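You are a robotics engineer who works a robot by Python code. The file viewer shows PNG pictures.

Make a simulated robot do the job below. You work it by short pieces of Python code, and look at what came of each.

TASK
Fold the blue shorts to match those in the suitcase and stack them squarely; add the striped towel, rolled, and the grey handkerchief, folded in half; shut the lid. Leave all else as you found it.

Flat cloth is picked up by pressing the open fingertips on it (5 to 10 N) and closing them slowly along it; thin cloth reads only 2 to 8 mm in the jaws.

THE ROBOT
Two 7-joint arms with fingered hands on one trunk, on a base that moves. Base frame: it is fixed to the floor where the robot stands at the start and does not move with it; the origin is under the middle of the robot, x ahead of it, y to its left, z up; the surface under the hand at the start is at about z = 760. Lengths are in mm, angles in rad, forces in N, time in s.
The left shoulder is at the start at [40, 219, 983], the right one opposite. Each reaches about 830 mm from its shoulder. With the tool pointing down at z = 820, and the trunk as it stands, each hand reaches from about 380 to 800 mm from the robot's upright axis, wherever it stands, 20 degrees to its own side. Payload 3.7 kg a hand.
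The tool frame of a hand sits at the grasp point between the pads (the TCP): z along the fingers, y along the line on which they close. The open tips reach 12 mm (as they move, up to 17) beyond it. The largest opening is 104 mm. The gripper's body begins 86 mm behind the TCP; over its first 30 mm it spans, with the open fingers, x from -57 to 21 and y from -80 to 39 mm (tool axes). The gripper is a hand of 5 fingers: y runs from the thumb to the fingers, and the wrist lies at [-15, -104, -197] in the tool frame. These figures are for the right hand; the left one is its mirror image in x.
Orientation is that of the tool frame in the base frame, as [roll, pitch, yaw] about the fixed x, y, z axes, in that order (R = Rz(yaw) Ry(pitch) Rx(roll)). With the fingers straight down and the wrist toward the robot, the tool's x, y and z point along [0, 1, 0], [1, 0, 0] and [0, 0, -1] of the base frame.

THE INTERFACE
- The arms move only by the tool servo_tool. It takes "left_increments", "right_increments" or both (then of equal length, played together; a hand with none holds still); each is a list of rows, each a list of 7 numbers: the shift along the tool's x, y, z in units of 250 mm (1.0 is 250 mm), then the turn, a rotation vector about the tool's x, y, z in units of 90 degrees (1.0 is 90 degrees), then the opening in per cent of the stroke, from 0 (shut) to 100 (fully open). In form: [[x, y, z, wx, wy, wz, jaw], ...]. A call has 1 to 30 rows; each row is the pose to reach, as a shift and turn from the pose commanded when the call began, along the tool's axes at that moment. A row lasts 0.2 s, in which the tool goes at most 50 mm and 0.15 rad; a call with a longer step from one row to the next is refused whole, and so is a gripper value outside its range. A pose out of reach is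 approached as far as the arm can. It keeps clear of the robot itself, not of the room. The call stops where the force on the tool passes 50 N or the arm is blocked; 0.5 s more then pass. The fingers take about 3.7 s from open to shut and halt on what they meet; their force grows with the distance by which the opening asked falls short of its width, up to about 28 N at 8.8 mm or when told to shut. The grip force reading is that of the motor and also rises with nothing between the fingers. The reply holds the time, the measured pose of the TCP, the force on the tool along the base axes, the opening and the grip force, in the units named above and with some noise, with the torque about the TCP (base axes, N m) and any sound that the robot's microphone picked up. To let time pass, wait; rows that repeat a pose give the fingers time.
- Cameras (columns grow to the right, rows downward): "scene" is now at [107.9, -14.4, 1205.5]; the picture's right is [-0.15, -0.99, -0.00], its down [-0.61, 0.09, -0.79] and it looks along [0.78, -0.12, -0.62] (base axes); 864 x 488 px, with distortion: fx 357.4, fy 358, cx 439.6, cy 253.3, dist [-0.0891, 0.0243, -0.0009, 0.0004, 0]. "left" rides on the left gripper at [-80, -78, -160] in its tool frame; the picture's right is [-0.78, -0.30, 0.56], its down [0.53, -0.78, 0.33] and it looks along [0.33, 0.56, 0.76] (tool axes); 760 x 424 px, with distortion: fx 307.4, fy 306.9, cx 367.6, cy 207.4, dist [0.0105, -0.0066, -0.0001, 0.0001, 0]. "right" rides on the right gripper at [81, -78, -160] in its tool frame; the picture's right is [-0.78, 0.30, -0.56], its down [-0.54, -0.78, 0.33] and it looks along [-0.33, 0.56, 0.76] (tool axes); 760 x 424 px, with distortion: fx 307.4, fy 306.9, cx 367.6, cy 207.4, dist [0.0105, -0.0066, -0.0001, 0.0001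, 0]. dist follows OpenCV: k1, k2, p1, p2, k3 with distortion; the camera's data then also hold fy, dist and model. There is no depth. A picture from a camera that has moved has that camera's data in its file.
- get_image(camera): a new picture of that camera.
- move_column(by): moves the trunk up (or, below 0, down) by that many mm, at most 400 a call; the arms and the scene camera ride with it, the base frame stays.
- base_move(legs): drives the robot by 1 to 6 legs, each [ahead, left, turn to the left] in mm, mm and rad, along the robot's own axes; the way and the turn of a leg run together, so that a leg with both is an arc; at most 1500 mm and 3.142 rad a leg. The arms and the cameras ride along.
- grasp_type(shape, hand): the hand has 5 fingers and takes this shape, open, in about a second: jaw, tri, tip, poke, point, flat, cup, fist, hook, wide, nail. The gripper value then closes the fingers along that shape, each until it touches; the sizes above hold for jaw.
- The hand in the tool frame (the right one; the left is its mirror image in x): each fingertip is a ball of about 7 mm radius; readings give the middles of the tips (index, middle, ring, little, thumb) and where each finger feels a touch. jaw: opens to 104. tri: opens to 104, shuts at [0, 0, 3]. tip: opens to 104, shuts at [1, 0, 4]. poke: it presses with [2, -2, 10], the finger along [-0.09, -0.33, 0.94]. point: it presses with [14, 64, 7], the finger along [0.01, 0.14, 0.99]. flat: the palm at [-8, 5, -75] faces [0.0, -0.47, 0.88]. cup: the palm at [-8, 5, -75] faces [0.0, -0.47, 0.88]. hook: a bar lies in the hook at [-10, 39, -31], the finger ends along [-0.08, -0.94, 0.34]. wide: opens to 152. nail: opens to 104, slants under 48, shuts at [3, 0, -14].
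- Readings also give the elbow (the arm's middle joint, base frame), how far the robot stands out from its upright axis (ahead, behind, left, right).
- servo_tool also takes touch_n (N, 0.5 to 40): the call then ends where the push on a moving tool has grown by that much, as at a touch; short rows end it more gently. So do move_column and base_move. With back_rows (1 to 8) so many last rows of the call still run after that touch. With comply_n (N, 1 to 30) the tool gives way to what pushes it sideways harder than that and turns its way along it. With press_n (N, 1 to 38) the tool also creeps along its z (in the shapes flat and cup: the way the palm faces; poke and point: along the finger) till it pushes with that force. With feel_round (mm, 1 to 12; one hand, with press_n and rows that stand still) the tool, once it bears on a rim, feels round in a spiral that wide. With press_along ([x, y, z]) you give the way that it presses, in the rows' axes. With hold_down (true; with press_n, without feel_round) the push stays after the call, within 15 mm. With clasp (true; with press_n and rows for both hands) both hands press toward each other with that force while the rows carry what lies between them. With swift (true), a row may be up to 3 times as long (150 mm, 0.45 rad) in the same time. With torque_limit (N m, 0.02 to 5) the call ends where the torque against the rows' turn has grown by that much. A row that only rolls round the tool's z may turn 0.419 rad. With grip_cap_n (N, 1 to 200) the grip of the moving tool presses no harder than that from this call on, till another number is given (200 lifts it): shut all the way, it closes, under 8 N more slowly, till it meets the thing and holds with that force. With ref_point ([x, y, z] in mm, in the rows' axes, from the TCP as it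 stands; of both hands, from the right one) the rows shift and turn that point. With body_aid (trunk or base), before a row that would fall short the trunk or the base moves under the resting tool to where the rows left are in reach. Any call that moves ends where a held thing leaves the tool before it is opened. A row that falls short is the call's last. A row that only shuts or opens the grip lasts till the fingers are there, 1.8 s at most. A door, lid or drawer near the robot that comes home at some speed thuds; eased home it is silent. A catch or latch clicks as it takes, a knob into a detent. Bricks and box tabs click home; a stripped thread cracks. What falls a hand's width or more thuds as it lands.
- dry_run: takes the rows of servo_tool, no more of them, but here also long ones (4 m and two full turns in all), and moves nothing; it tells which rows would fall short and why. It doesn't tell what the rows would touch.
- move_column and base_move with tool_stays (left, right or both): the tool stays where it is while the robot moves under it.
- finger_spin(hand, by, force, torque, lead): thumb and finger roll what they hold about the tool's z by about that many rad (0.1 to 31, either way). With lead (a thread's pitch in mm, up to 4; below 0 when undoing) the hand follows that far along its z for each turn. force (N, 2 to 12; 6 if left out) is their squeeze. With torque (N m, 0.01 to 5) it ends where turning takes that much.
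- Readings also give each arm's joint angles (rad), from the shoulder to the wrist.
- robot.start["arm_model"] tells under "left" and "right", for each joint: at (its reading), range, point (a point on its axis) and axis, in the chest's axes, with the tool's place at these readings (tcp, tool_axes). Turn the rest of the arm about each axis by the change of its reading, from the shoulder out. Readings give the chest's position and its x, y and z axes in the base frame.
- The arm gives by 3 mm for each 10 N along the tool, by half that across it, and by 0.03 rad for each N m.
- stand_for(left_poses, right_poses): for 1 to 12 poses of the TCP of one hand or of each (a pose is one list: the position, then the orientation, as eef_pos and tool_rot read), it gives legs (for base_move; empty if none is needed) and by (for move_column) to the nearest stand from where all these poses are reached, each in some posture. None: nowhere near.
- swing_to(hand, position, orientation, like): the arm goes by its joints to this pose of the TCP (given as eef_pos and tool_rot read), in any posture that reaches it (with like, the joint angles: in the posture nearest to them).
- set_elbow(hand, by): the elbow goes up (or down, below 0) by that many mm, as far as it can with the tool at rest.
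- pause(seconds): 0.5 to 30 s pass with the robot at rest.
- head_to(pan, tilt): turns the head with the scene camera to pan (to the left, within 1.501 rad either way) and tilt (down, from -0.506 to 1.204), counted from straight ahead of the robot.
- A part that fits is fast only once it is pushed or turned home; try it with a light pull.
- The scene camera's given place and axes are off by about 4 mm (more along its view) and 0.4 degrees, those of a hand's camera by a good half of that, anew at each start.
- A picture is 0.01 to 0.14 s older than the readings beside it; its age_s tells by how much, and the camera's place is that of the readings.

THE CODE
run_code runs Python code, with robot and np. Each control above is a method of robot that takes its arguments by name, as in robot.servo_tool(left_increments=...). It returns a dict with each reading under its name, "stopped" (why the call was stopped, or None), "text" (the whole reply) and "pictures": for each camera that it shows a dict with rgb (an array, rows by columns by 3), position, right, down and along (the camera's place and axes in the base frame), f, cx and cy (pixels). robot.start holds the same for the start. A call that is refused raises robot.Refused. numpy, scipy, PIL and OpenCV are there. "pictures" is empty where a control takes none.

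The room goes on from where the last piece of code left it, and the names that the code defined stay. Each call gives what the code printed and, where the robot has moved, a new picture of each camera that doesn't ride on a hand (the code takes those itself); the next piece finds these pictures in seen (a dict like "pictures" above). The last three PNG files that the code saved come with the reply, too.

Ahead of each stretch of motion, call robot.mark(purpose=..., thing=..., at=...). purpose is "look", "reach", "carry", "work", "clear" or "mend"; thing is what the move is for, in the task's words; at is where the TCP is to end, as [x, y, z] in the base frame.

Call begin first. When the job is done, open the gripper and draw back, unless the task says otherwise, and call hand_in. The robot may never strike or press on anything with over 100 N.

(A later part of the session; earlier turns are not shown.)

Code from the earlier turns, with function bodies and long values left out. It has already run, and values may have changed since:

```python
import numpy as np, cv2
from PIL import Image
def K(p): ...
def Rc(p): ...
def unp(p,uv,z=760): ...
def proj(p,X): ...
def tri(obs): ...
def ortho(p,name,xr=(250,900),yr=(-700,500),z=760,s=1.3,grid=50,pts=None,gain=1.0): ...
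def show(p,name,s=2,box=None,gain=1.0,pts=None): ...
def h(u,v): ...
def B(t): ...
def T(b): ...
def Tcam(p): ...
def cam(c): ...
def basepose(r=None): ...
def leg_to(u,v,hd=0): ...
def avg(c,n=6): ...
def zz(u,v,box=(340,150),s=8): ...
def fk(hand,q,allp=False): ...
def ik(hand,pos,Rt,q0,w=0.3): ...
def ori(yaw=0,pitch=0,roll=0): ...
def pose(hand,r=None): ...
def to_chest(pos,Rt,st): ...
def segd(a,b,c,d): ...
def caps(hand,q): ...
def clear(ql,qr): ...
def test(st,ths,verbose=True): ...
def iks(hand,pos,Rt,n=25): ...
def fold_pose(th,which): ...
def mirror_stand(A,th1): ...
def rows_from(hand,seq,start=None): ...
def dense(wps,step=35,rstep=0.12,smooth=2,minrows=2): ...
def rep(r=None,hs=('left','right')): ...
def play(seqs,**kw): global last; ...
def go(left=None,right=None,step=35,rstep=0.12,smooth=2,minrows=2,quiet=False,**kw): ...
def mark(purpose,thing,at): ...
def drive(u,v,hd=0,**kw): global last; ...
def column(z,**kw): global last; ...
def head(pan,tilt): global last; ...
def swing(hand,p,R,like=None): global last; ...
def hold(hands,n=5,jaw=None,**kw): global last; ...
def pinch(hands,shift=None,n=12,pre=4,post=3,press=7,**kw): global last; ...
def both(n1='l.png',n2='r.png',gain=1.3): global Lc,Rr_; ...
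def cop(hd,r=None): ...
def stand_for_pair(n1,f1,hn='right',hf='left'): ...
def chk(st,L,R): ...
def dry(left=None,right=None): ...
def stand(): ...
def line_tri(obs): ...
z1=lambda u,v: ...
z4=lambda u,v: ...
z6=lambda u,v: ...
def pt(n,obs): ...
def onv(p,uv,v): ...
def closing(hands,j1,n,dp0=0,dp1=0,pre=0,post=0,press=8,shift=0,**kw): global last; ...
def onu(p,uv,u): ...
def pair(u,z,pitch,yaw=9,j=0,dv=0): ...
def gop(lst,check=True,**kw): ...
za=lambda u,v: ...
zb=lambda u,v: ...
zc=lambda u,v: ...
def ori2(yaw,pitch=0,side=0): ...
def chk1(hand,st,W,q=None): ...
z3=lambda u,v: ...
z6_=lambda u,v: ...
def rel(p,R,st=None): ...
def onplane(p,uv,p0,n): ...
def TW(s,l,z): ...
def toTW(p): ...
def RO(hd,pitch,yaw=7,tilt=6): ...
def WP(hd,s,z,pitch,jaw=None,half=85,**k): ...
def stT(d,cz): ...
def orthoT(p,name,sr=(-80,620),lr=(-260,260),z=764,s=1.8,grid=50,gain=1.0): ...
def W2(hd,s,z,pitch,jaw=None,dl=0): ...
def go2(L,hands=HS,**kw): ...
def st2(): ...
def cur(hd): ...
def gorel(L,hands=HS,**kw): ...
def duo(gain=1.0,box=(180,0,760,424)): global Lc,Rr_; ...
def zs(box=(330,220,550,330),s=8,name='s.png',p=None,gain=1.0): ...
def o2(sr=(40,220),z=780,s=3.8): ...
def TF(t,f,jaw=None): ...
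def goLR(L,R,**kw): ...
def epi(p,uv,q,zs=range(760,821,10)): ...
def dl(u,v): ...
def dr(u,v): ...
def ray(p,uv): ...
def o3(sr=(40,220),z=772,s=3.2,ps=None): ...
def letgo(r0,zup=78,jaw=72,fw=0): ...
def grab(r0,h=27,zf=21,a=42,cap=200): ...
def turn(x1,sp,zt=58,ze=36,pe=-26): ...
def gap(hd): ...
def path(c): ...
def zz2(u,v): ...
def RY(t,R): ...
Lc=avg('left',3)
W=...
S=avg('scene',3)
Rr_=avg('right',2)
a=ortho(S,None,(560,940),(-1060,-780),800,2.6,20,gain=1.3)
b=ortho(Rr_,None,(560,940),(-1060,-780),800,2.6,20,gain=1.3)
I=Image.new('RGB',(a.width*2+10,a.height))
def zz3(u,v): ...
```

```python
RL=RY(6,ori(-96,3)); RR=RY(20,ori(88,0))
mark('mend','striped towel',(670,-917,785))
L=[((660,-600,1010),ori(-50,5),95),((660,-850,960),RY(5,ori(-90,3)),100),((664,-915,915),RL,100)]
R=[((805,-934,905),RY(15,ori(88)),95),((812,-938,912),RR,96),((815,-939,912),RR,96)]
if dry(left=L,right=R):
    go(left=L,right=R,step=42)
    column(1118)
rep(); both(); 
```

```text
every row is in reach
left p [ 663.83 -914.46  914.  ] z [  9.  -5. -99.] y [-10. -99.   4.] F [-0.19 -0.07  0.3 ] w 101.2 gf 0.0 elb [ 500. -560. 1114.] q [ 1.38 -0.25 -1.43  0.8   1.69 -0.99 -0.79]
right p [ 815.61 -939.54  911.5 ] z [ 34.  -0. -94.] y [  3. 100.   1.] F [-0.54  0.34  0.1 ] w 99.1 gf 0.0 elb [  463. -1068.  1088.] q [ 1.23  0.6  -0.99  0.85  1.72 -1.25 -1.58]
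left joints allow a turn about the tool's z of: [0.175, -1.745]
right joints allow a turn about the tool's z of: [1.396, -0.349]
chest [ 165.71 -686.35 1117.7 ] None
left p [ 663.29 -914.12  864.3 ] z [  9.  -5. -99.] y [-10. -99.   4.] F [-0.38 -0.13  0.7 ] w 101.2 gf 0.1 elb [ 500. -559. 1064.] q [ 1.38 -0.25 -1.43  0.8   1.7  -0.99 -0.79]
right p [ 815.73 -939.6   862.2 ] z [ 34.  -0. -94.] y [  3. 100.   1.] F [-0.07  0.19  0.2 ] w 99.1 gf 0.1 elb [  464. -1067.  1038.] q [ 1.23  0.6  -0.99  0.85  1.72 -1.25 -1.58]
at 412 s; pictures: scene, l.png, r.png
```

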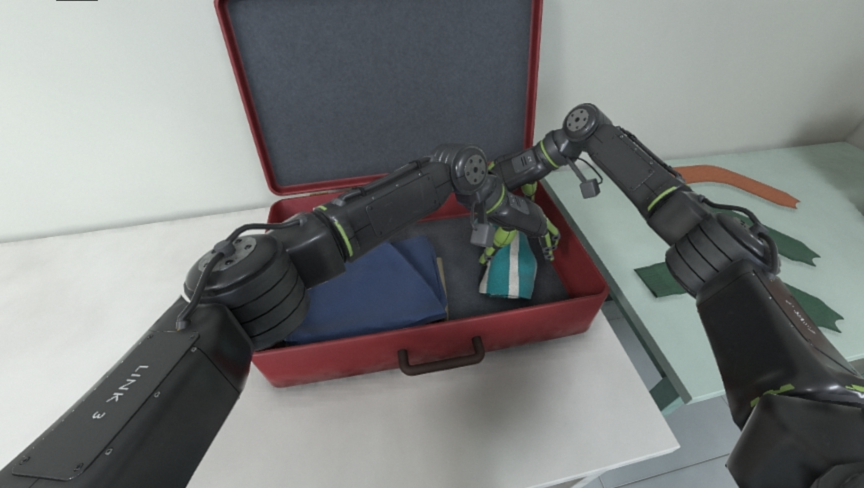

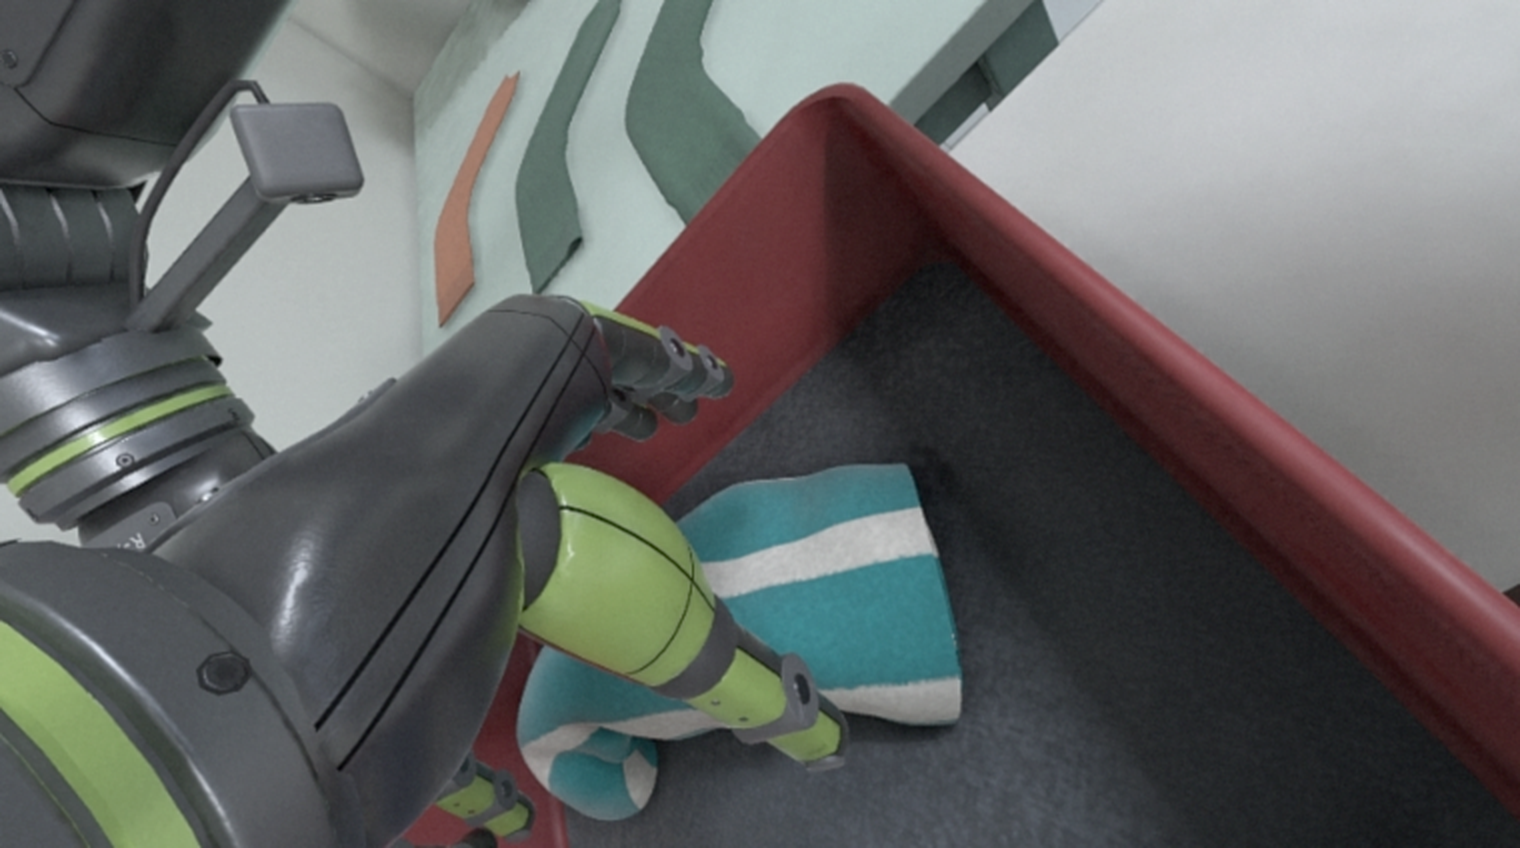

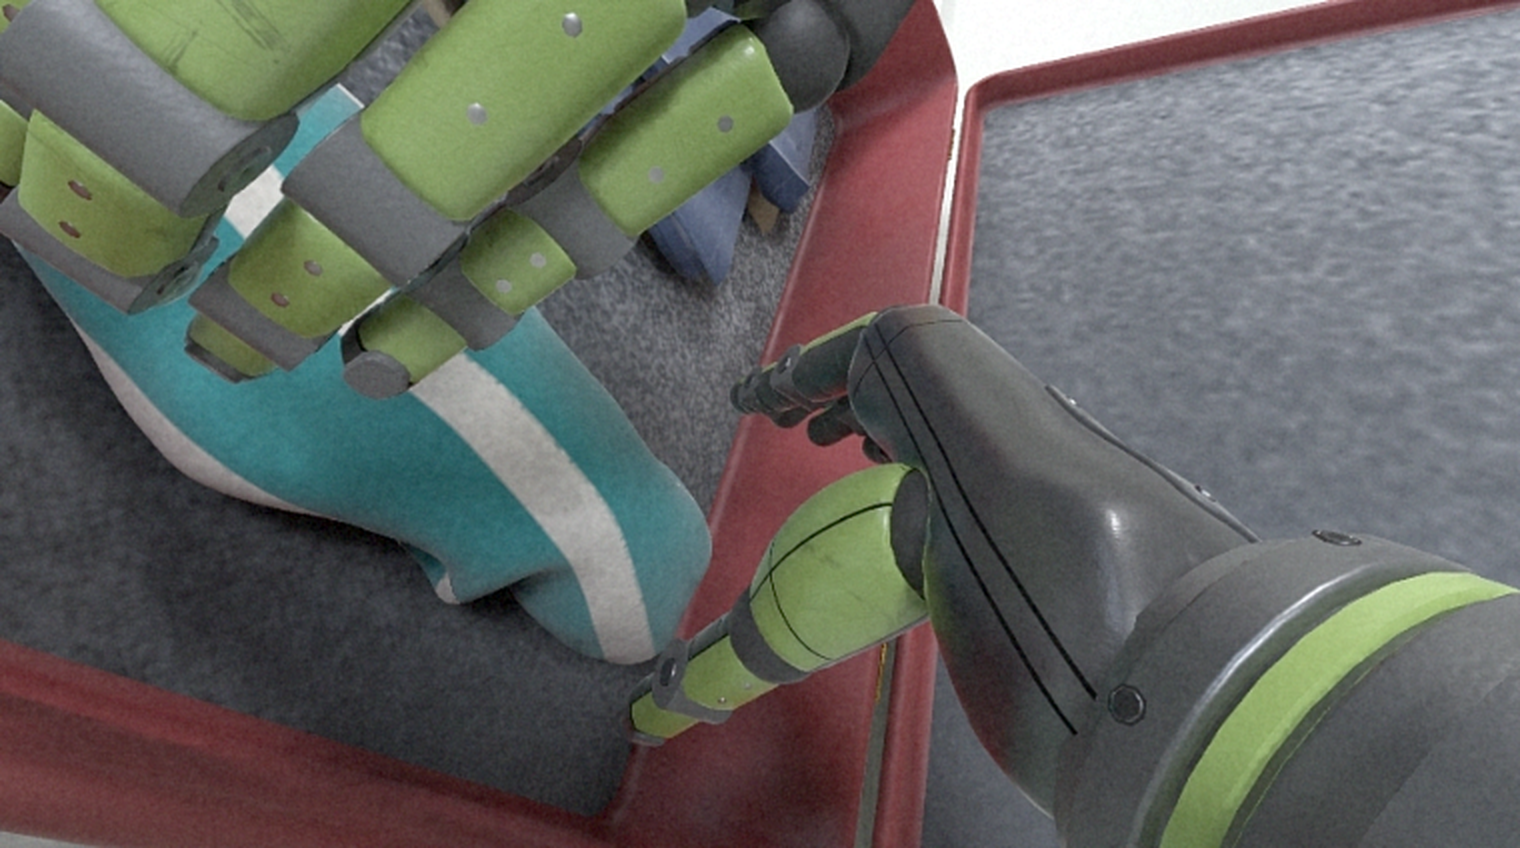

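```python
show(Lc,'l0.png',5,box=(230,290,400,424),gain=1.4)
X=unp(Lc,h(908,466),785),unp(Lc,h(958,718),785); print(X)
mark('mend','striped towel',(672,-915,785))
go(left=[((668,-914,830),RL,100),((672,-914,786),RL,100)],step=18,smooth=1,quiet=True)
go(left=[((672,-914,785),RL,5),((672,-914,785),RL,5)],minrows=15,smooth=0,grip_cap_n=8); print(gap('left'))
both()
```

```text
(array([ 628.5 , -938.42,  785.  ]), array([ 663.6 , -853.42,  785.  ]))
left p [ 672.27 -914.02  784.8 ] z [ 10.  -5. -99.] y [-11. -99.   4.] F [-0.42 -1.21  1.4 ] w 30.2 gf 8.1 elb [ 480. -584. 1024.] q [ 1.23 -0.33 -1.41  0.57  1.67 -0.92 -1.02]
left_mean force: [-0.69, -0.64, 1.24]
right_mean force: [0.14, 0.23, 0.0]
left joints allow a turn about the tool's z of: [0.0, -0.349]
40.839105034268314
at 418 s; pictures: scene, l0.png, l.png, r.png
```

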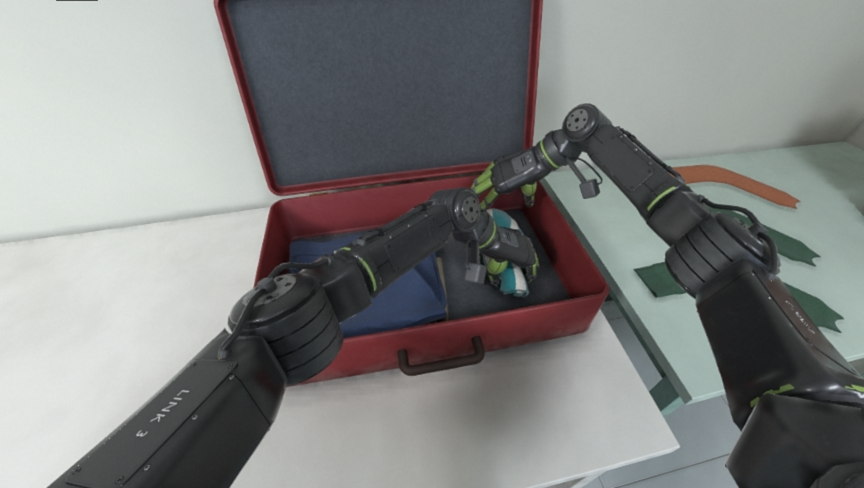

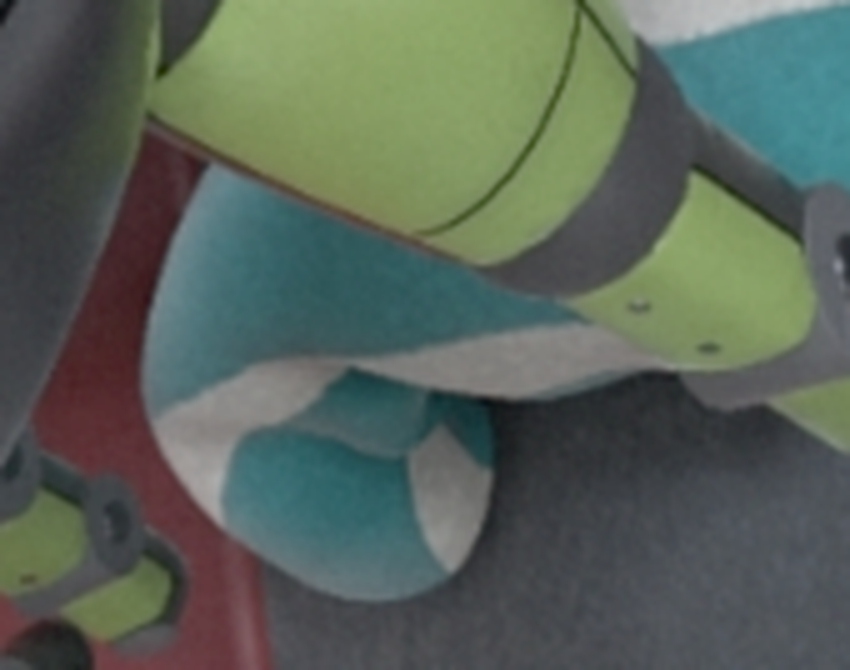

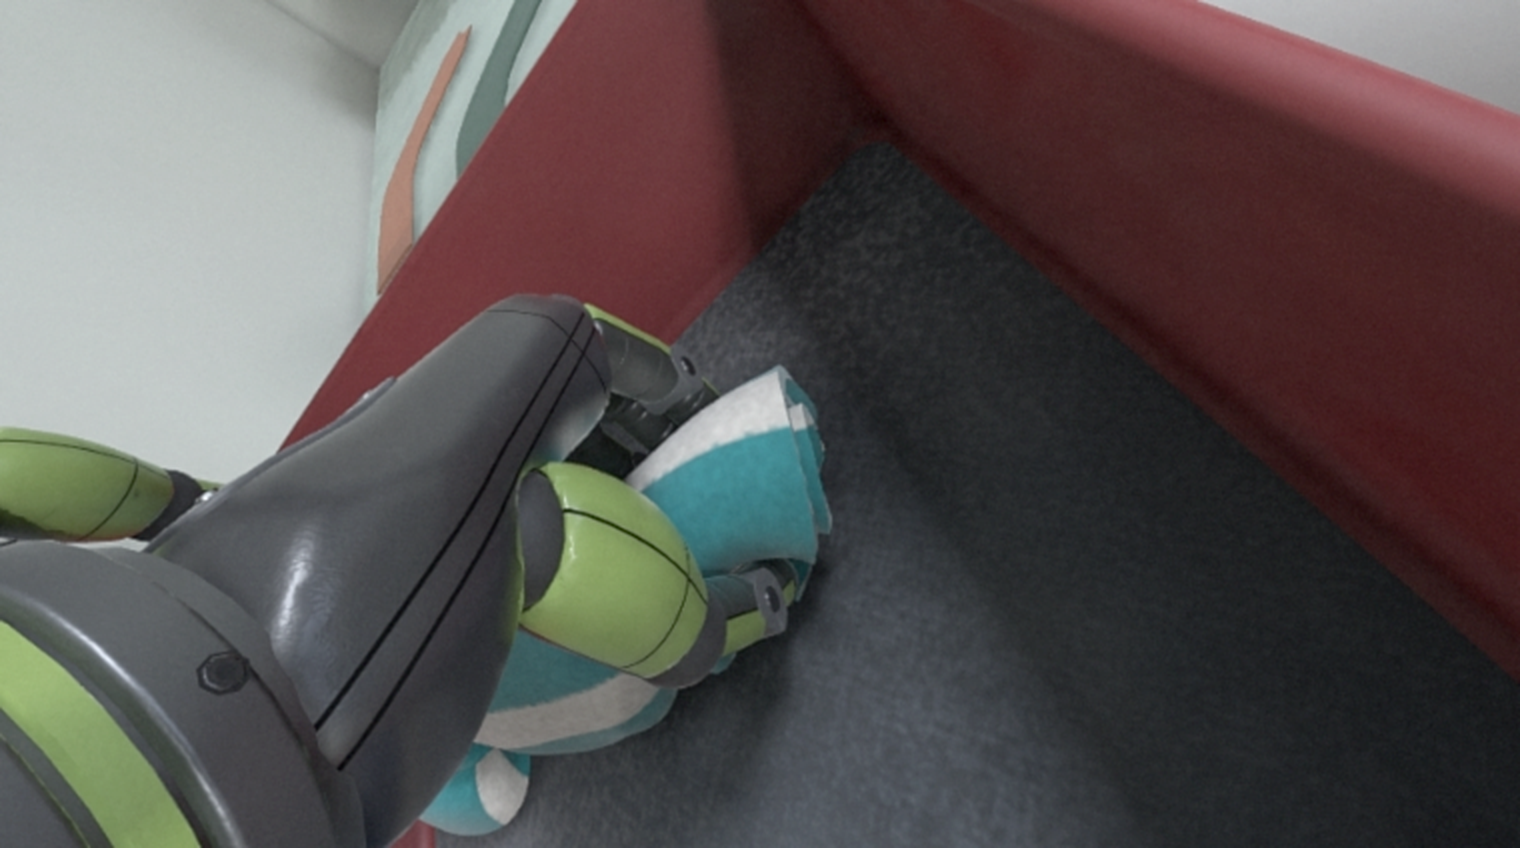

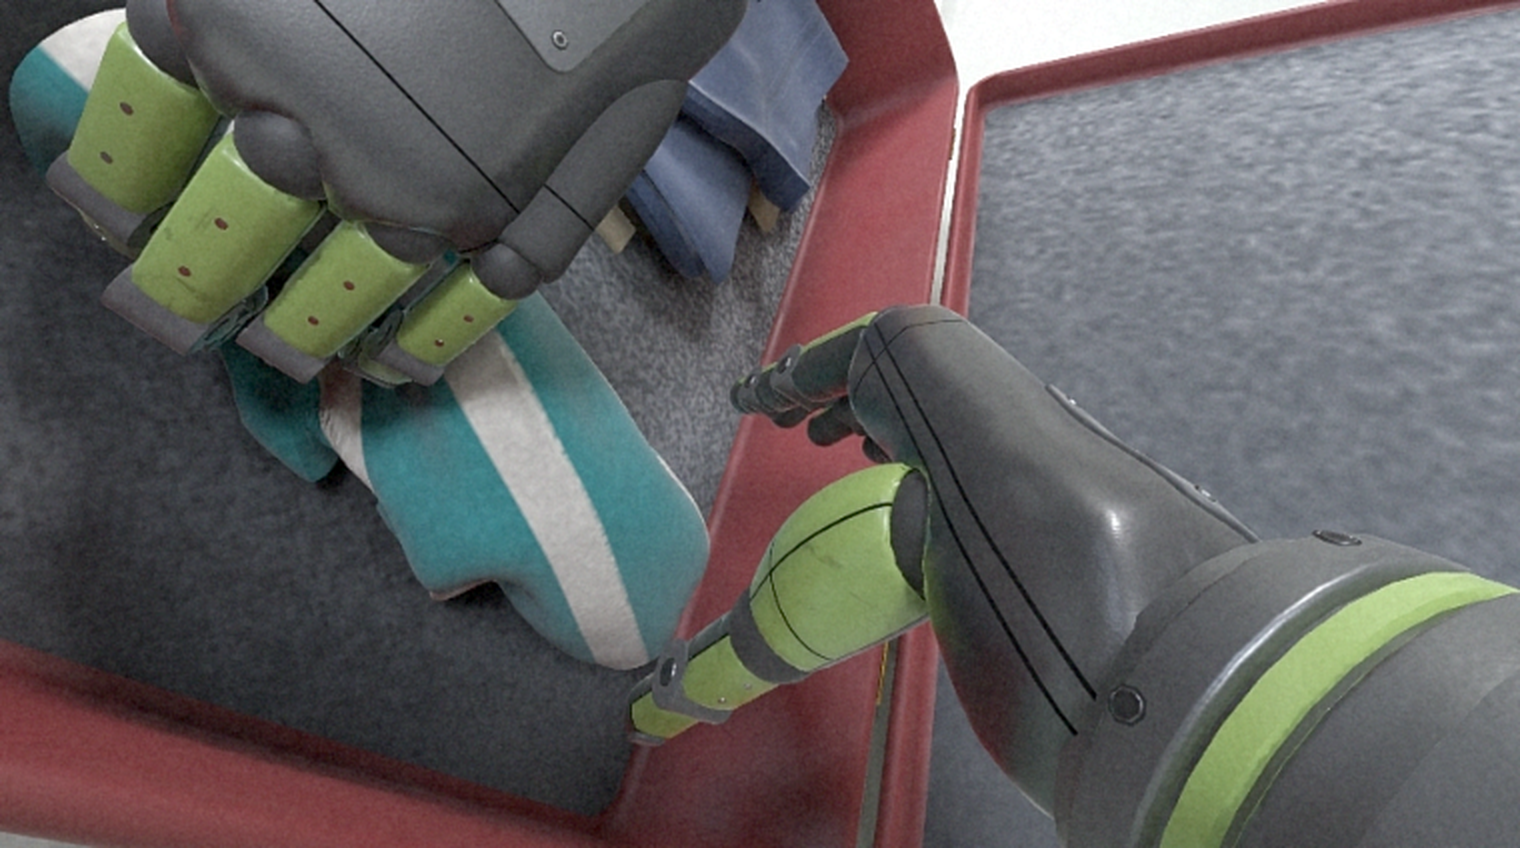

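```python
mark('mend','striped towel',(612,-922,806))
go(left=[((660,-915,798),RY(4,ori(-93,3)),5),((612,-922,806),RY(0,ori(-86,3)),5)],step=12,smooth=1); print(gap('left'))
S=avg('scene',2); zs((400,150,620,320),6,gain=1.3); both()
```

```text
left p [ 611.83 -921.31  806.5 ] z [   0.   -5. -100.] y [   7. -100.    5.] F [ 0.26 -0.44  0.3 ] w 23.8 gf 7.4 elb [ 498. -538. 1031.] q [ 1.28 -0.17 -1.55  1.04  1.54 -0.83 -0.39]
left joints allow a turn about the tool's z of: [0.349, -1.396]
37.89442571144205
at 420 s; pictures: scene, s.png, l.png, r.png
```

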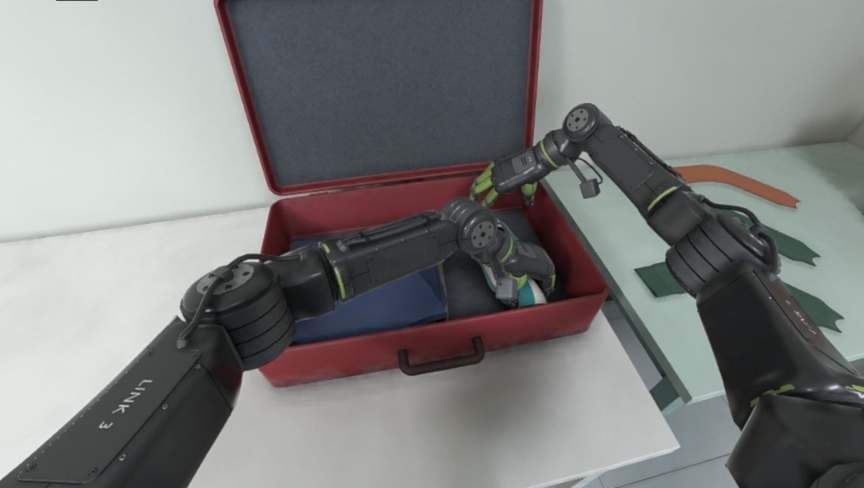

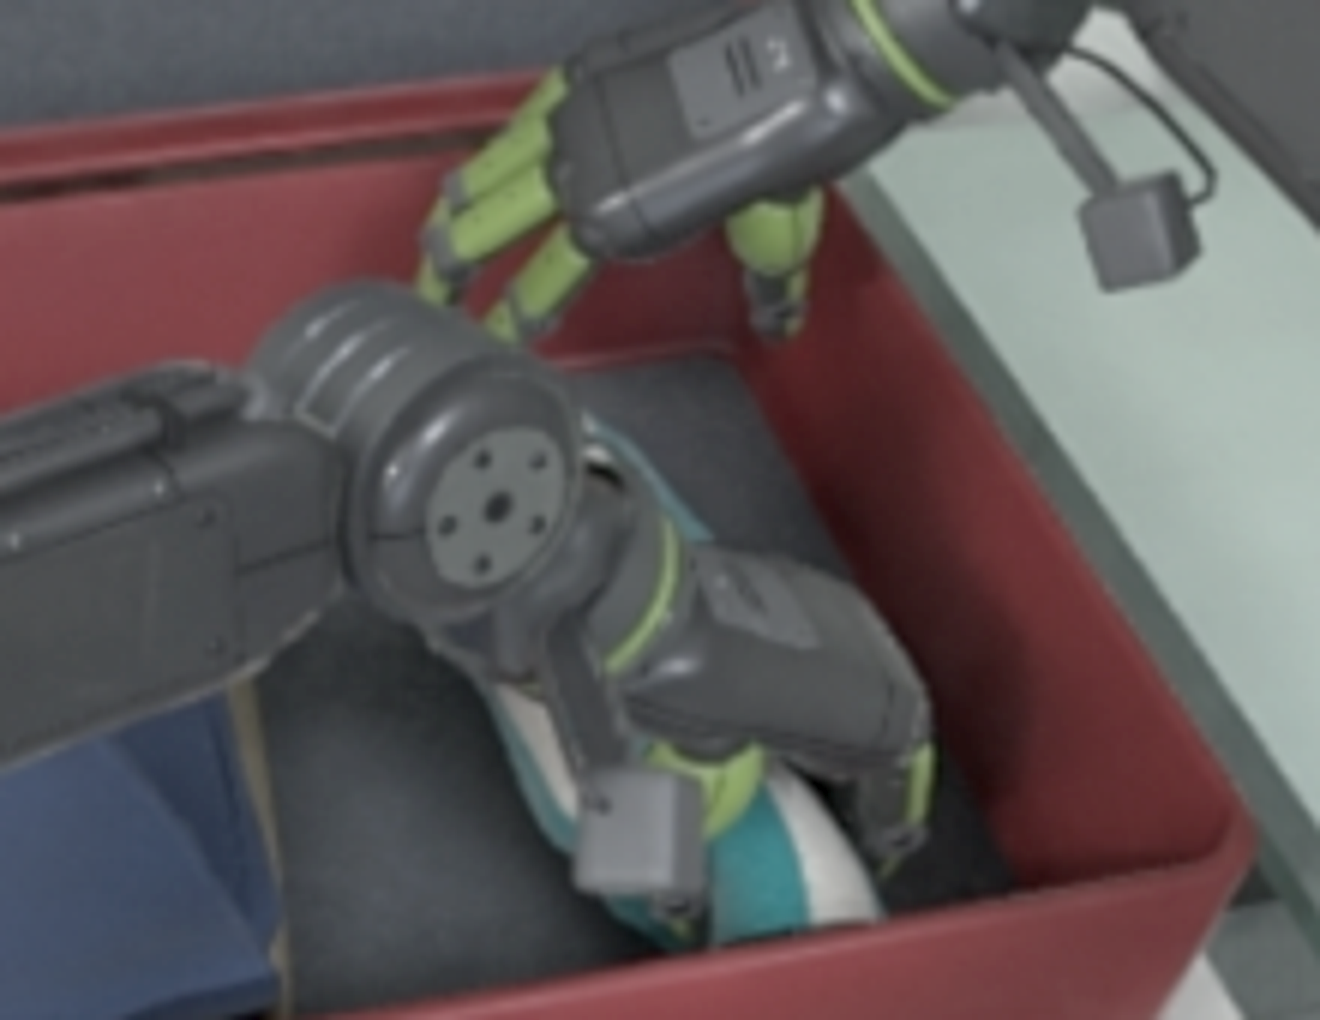

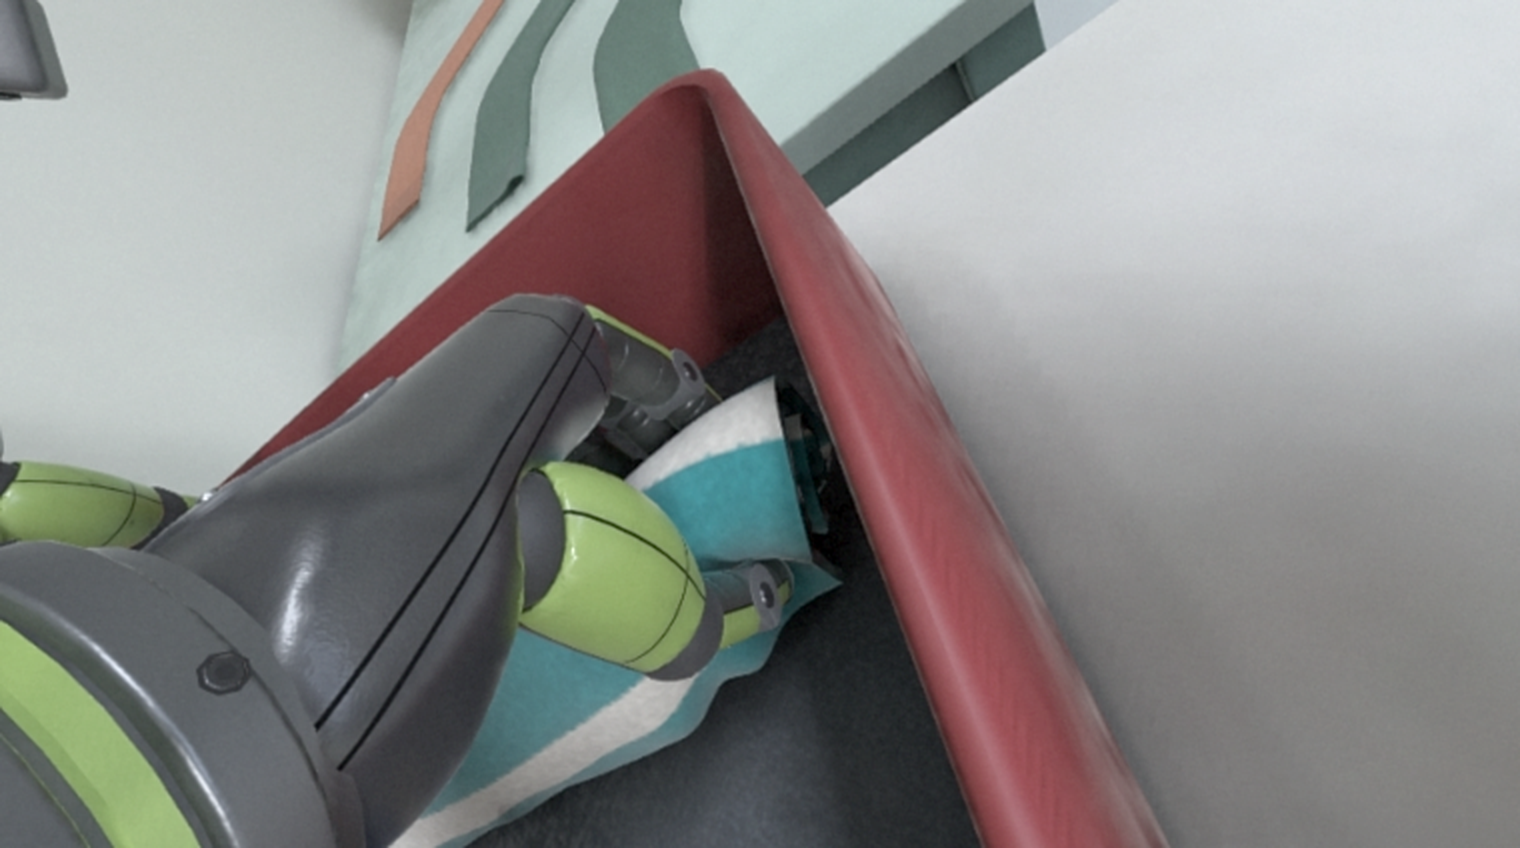

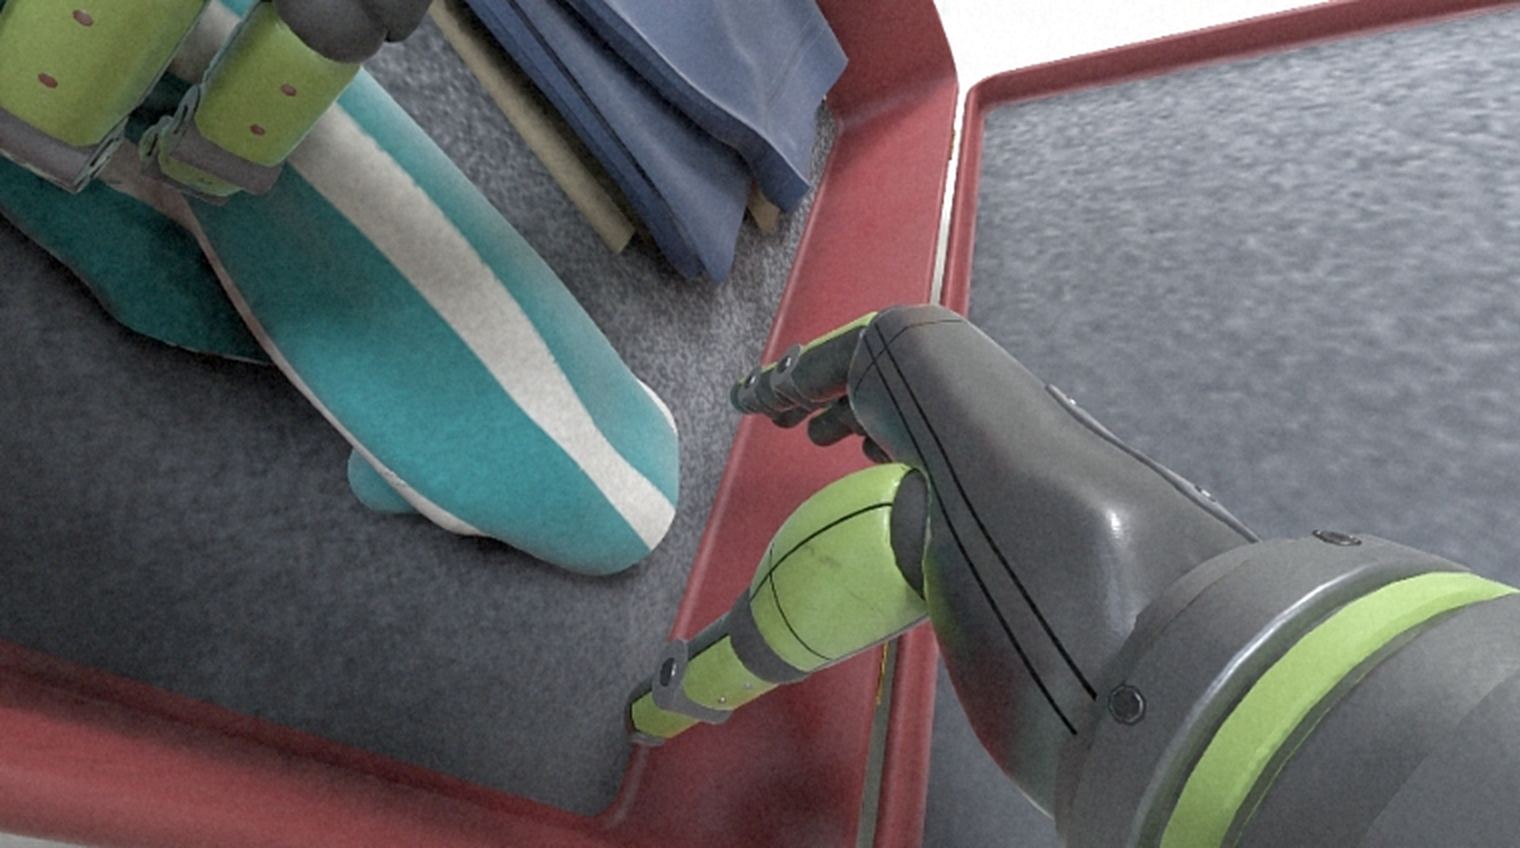

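```python
a=ortho(Rr_,None,(560,940),(-1060,-780),800,2.6,20,gain=1.4); b=ortho(Rr_,None,(560,940),(-1060,-780),772,2.6,20,gain=1.4)
I=Image.new('RGB',(a.width*2+10,a.height)); I.paste(a,(0,0)); I.paste(b,(a.width+10,0)); I.save('o.png'); print(Rr_['position'])
```

```text
[  682.57 -1014.12   984.3 ]
at 420 s; pictures: o.png
```

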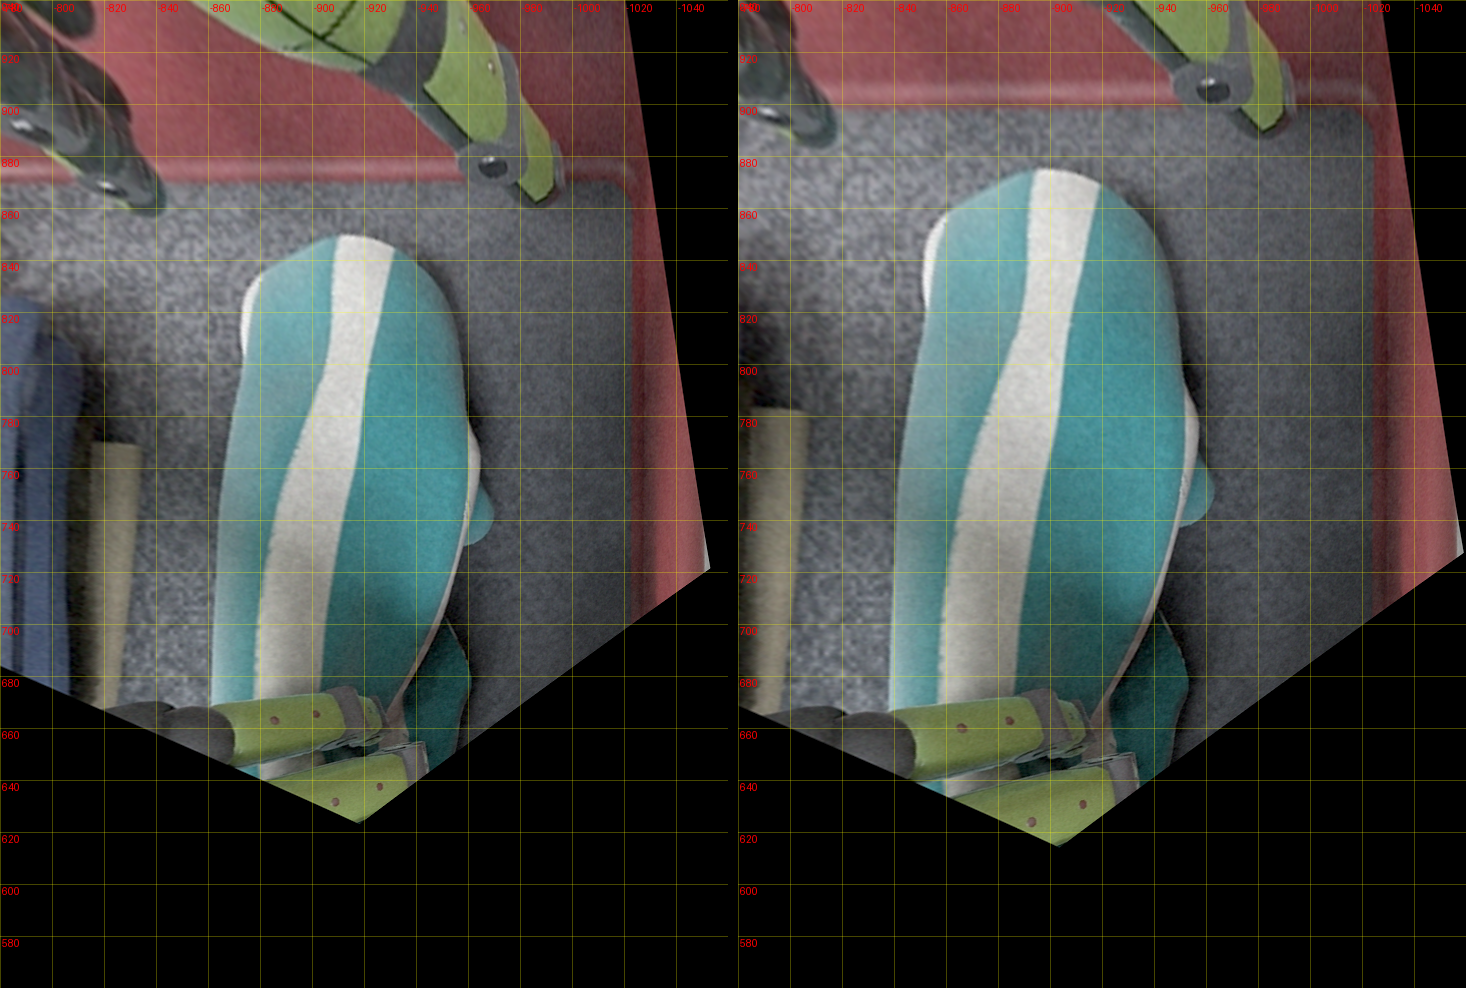

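```python
RR=RY(13,ori(88,0))
mark('mend','striped towel',(803,-921,788))
go(right=[((800,-922,835),RR,96),((803,-921,789),RR,94)],step=18,smooth=1,quiet=True)
go(right=[((803,-921,788),RR,5),((803,-921,788),RR,5)],minrows=15,smooth=0,grip_cap_n=8); print(gap('right'))
RL=RY(0,ori(-88,3))
go(left=[((620,-915,825),RL,5),((624,-895,848),RL,5)],right=[((814,-915,815),RR,5),((824,-895,846),RR,5)],step=10,smooth=1); print(gap('left'),gap('right'))
both()
```

```text
right p [ 803.06 -921.49  788.5 ] z [ 23.  -0. -97.] y [  3. 100.   1.] F [-0.08  1.14  0.4 ] w 28.6 gf 8.2 elb [  475. -1033.  1015.] q [ 1.17  0.48 -0.99  0.65  1.71 -1.26 -1.65]
left_mean force: [0.11, -0.46, 0.18]
right_mean force: [0.26, 1.36, 0.62]
right joints allow a turn about the tool's z of: [1.396, -0.175]
40.93647517801209
left p [ 624.15 -894.99  847.9 ] z [   0.   -5. -100.] y [   4. -100.    5.] F [ 1.94 -0.69  0.1 ] w 21.1 gf 8.5 elb [ 508. -512. 1048.] q [ 1.34 -0.09 -1.49  1.13  1.59 -0.91 -0.42]
right p [ 823.8  -895.58  845.9 ] z [ 23.  -0. -97.] y [  3. 100.   0.] F [-2.5   0.17 -1.2 ] w 25.1 gf 7.5 elb [  494. -1011.  1046.] q [ 1.29  0.41 -0.99  0.58  1.67 -1.33 -1.58]
left joints allow a turn about the tool's z of: [0.524, -1.745]
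right joints allow a turn about the tool's z of: [1.745, 0.0]
36.88668458942875 39.33919800911046
at 428 s; pictures: scene, l.png, r.png
```

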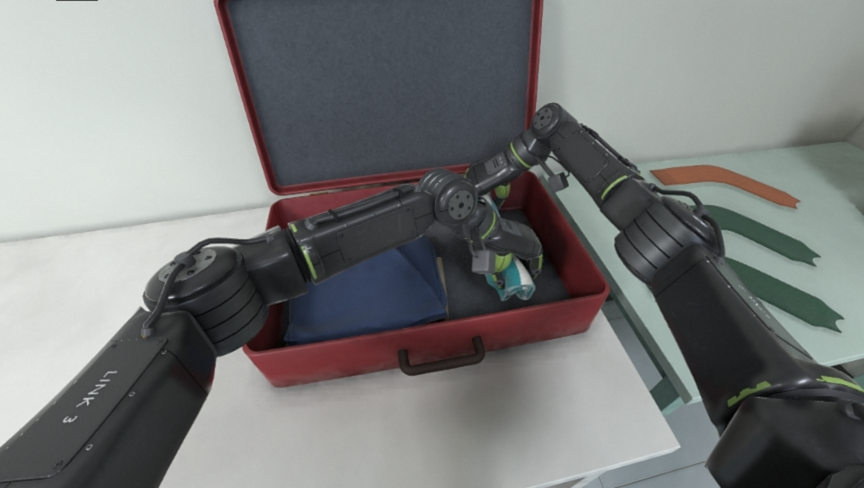

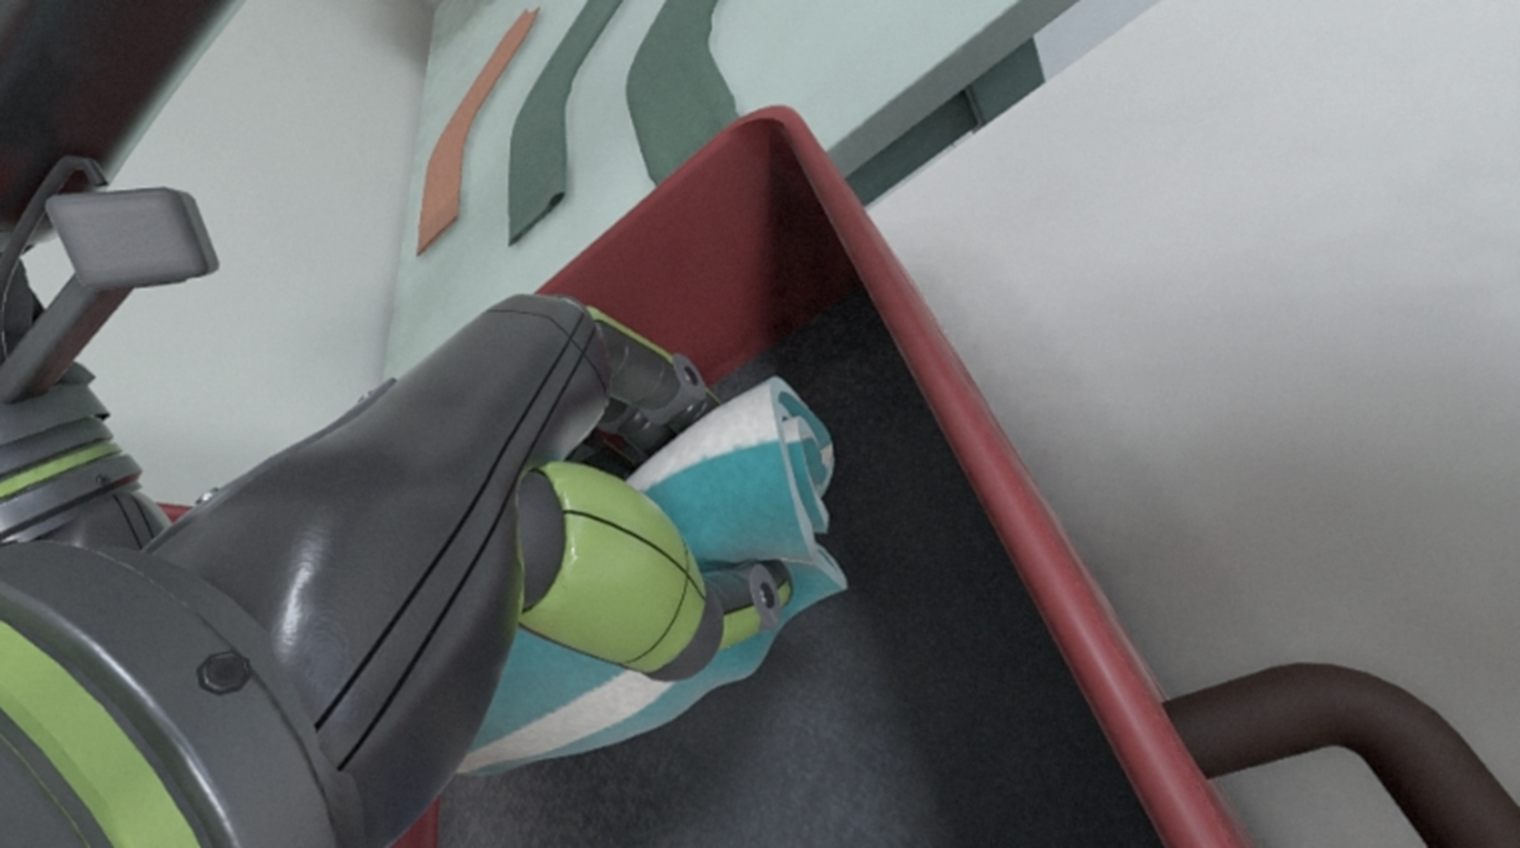

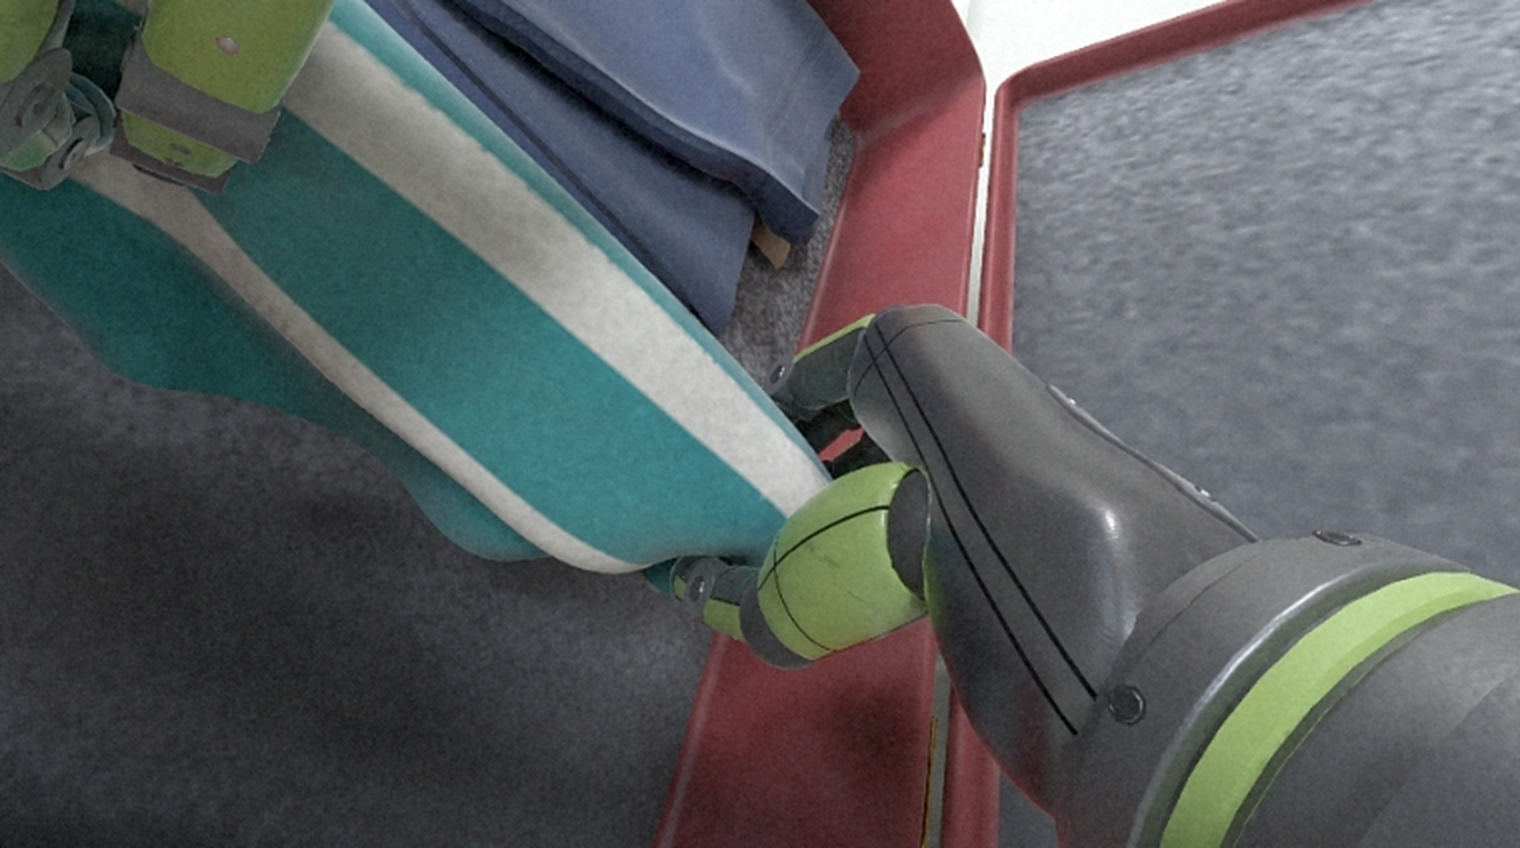

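```python
mark('carry','striped towel',(824,-942,790))
P=[(-875,836),(-876,821),(-905,810),(-932,800),(-944,793),(-943,790)]
go(left=[((626,v,z),RL,5) for v,z in P],right=[((824,v,z+1),RR,5) for v,z in P],step=10,smooth=1); print(gap('left'),gap('right'))
both()
```

```text
left p [ 625.55 -941.17  793.8 ] z [   1.   -5. -100.] y [   3. -100.    5.] F [0.24 0.51 1.8 ] w 21.1 gf 7.5 elb [ 484. -575. 1024.] q [ 1.24 -0.3  -1.5   0.8   1.6  -0.85 -0.6 ]
right p [ 823.15 -933.58  798.8 ] z [ 22.   0. -97.] y [  4. 100.   1.] F [-1.21  0.42 -0.9 ] w 25.1 gf 7.9 elb [ 502. -986. 1047.] q [ 1.29  0.32 -0.93  0.24  1.68 -1.33 -1.86]
right hand out of reach, approached as far as the arm can: row 12 (row 12: the arm is stretched; short by 10.0 mm and 0.0 rad)
left joints allow a turn about the tool's z of: [0.175, -1.222]
right joints allow a turn about the tool's z of: [0.0, 0.0]
36.35116916964295 39.33919800911046
at 431 s; pictures: scene, l.png, r.png
```

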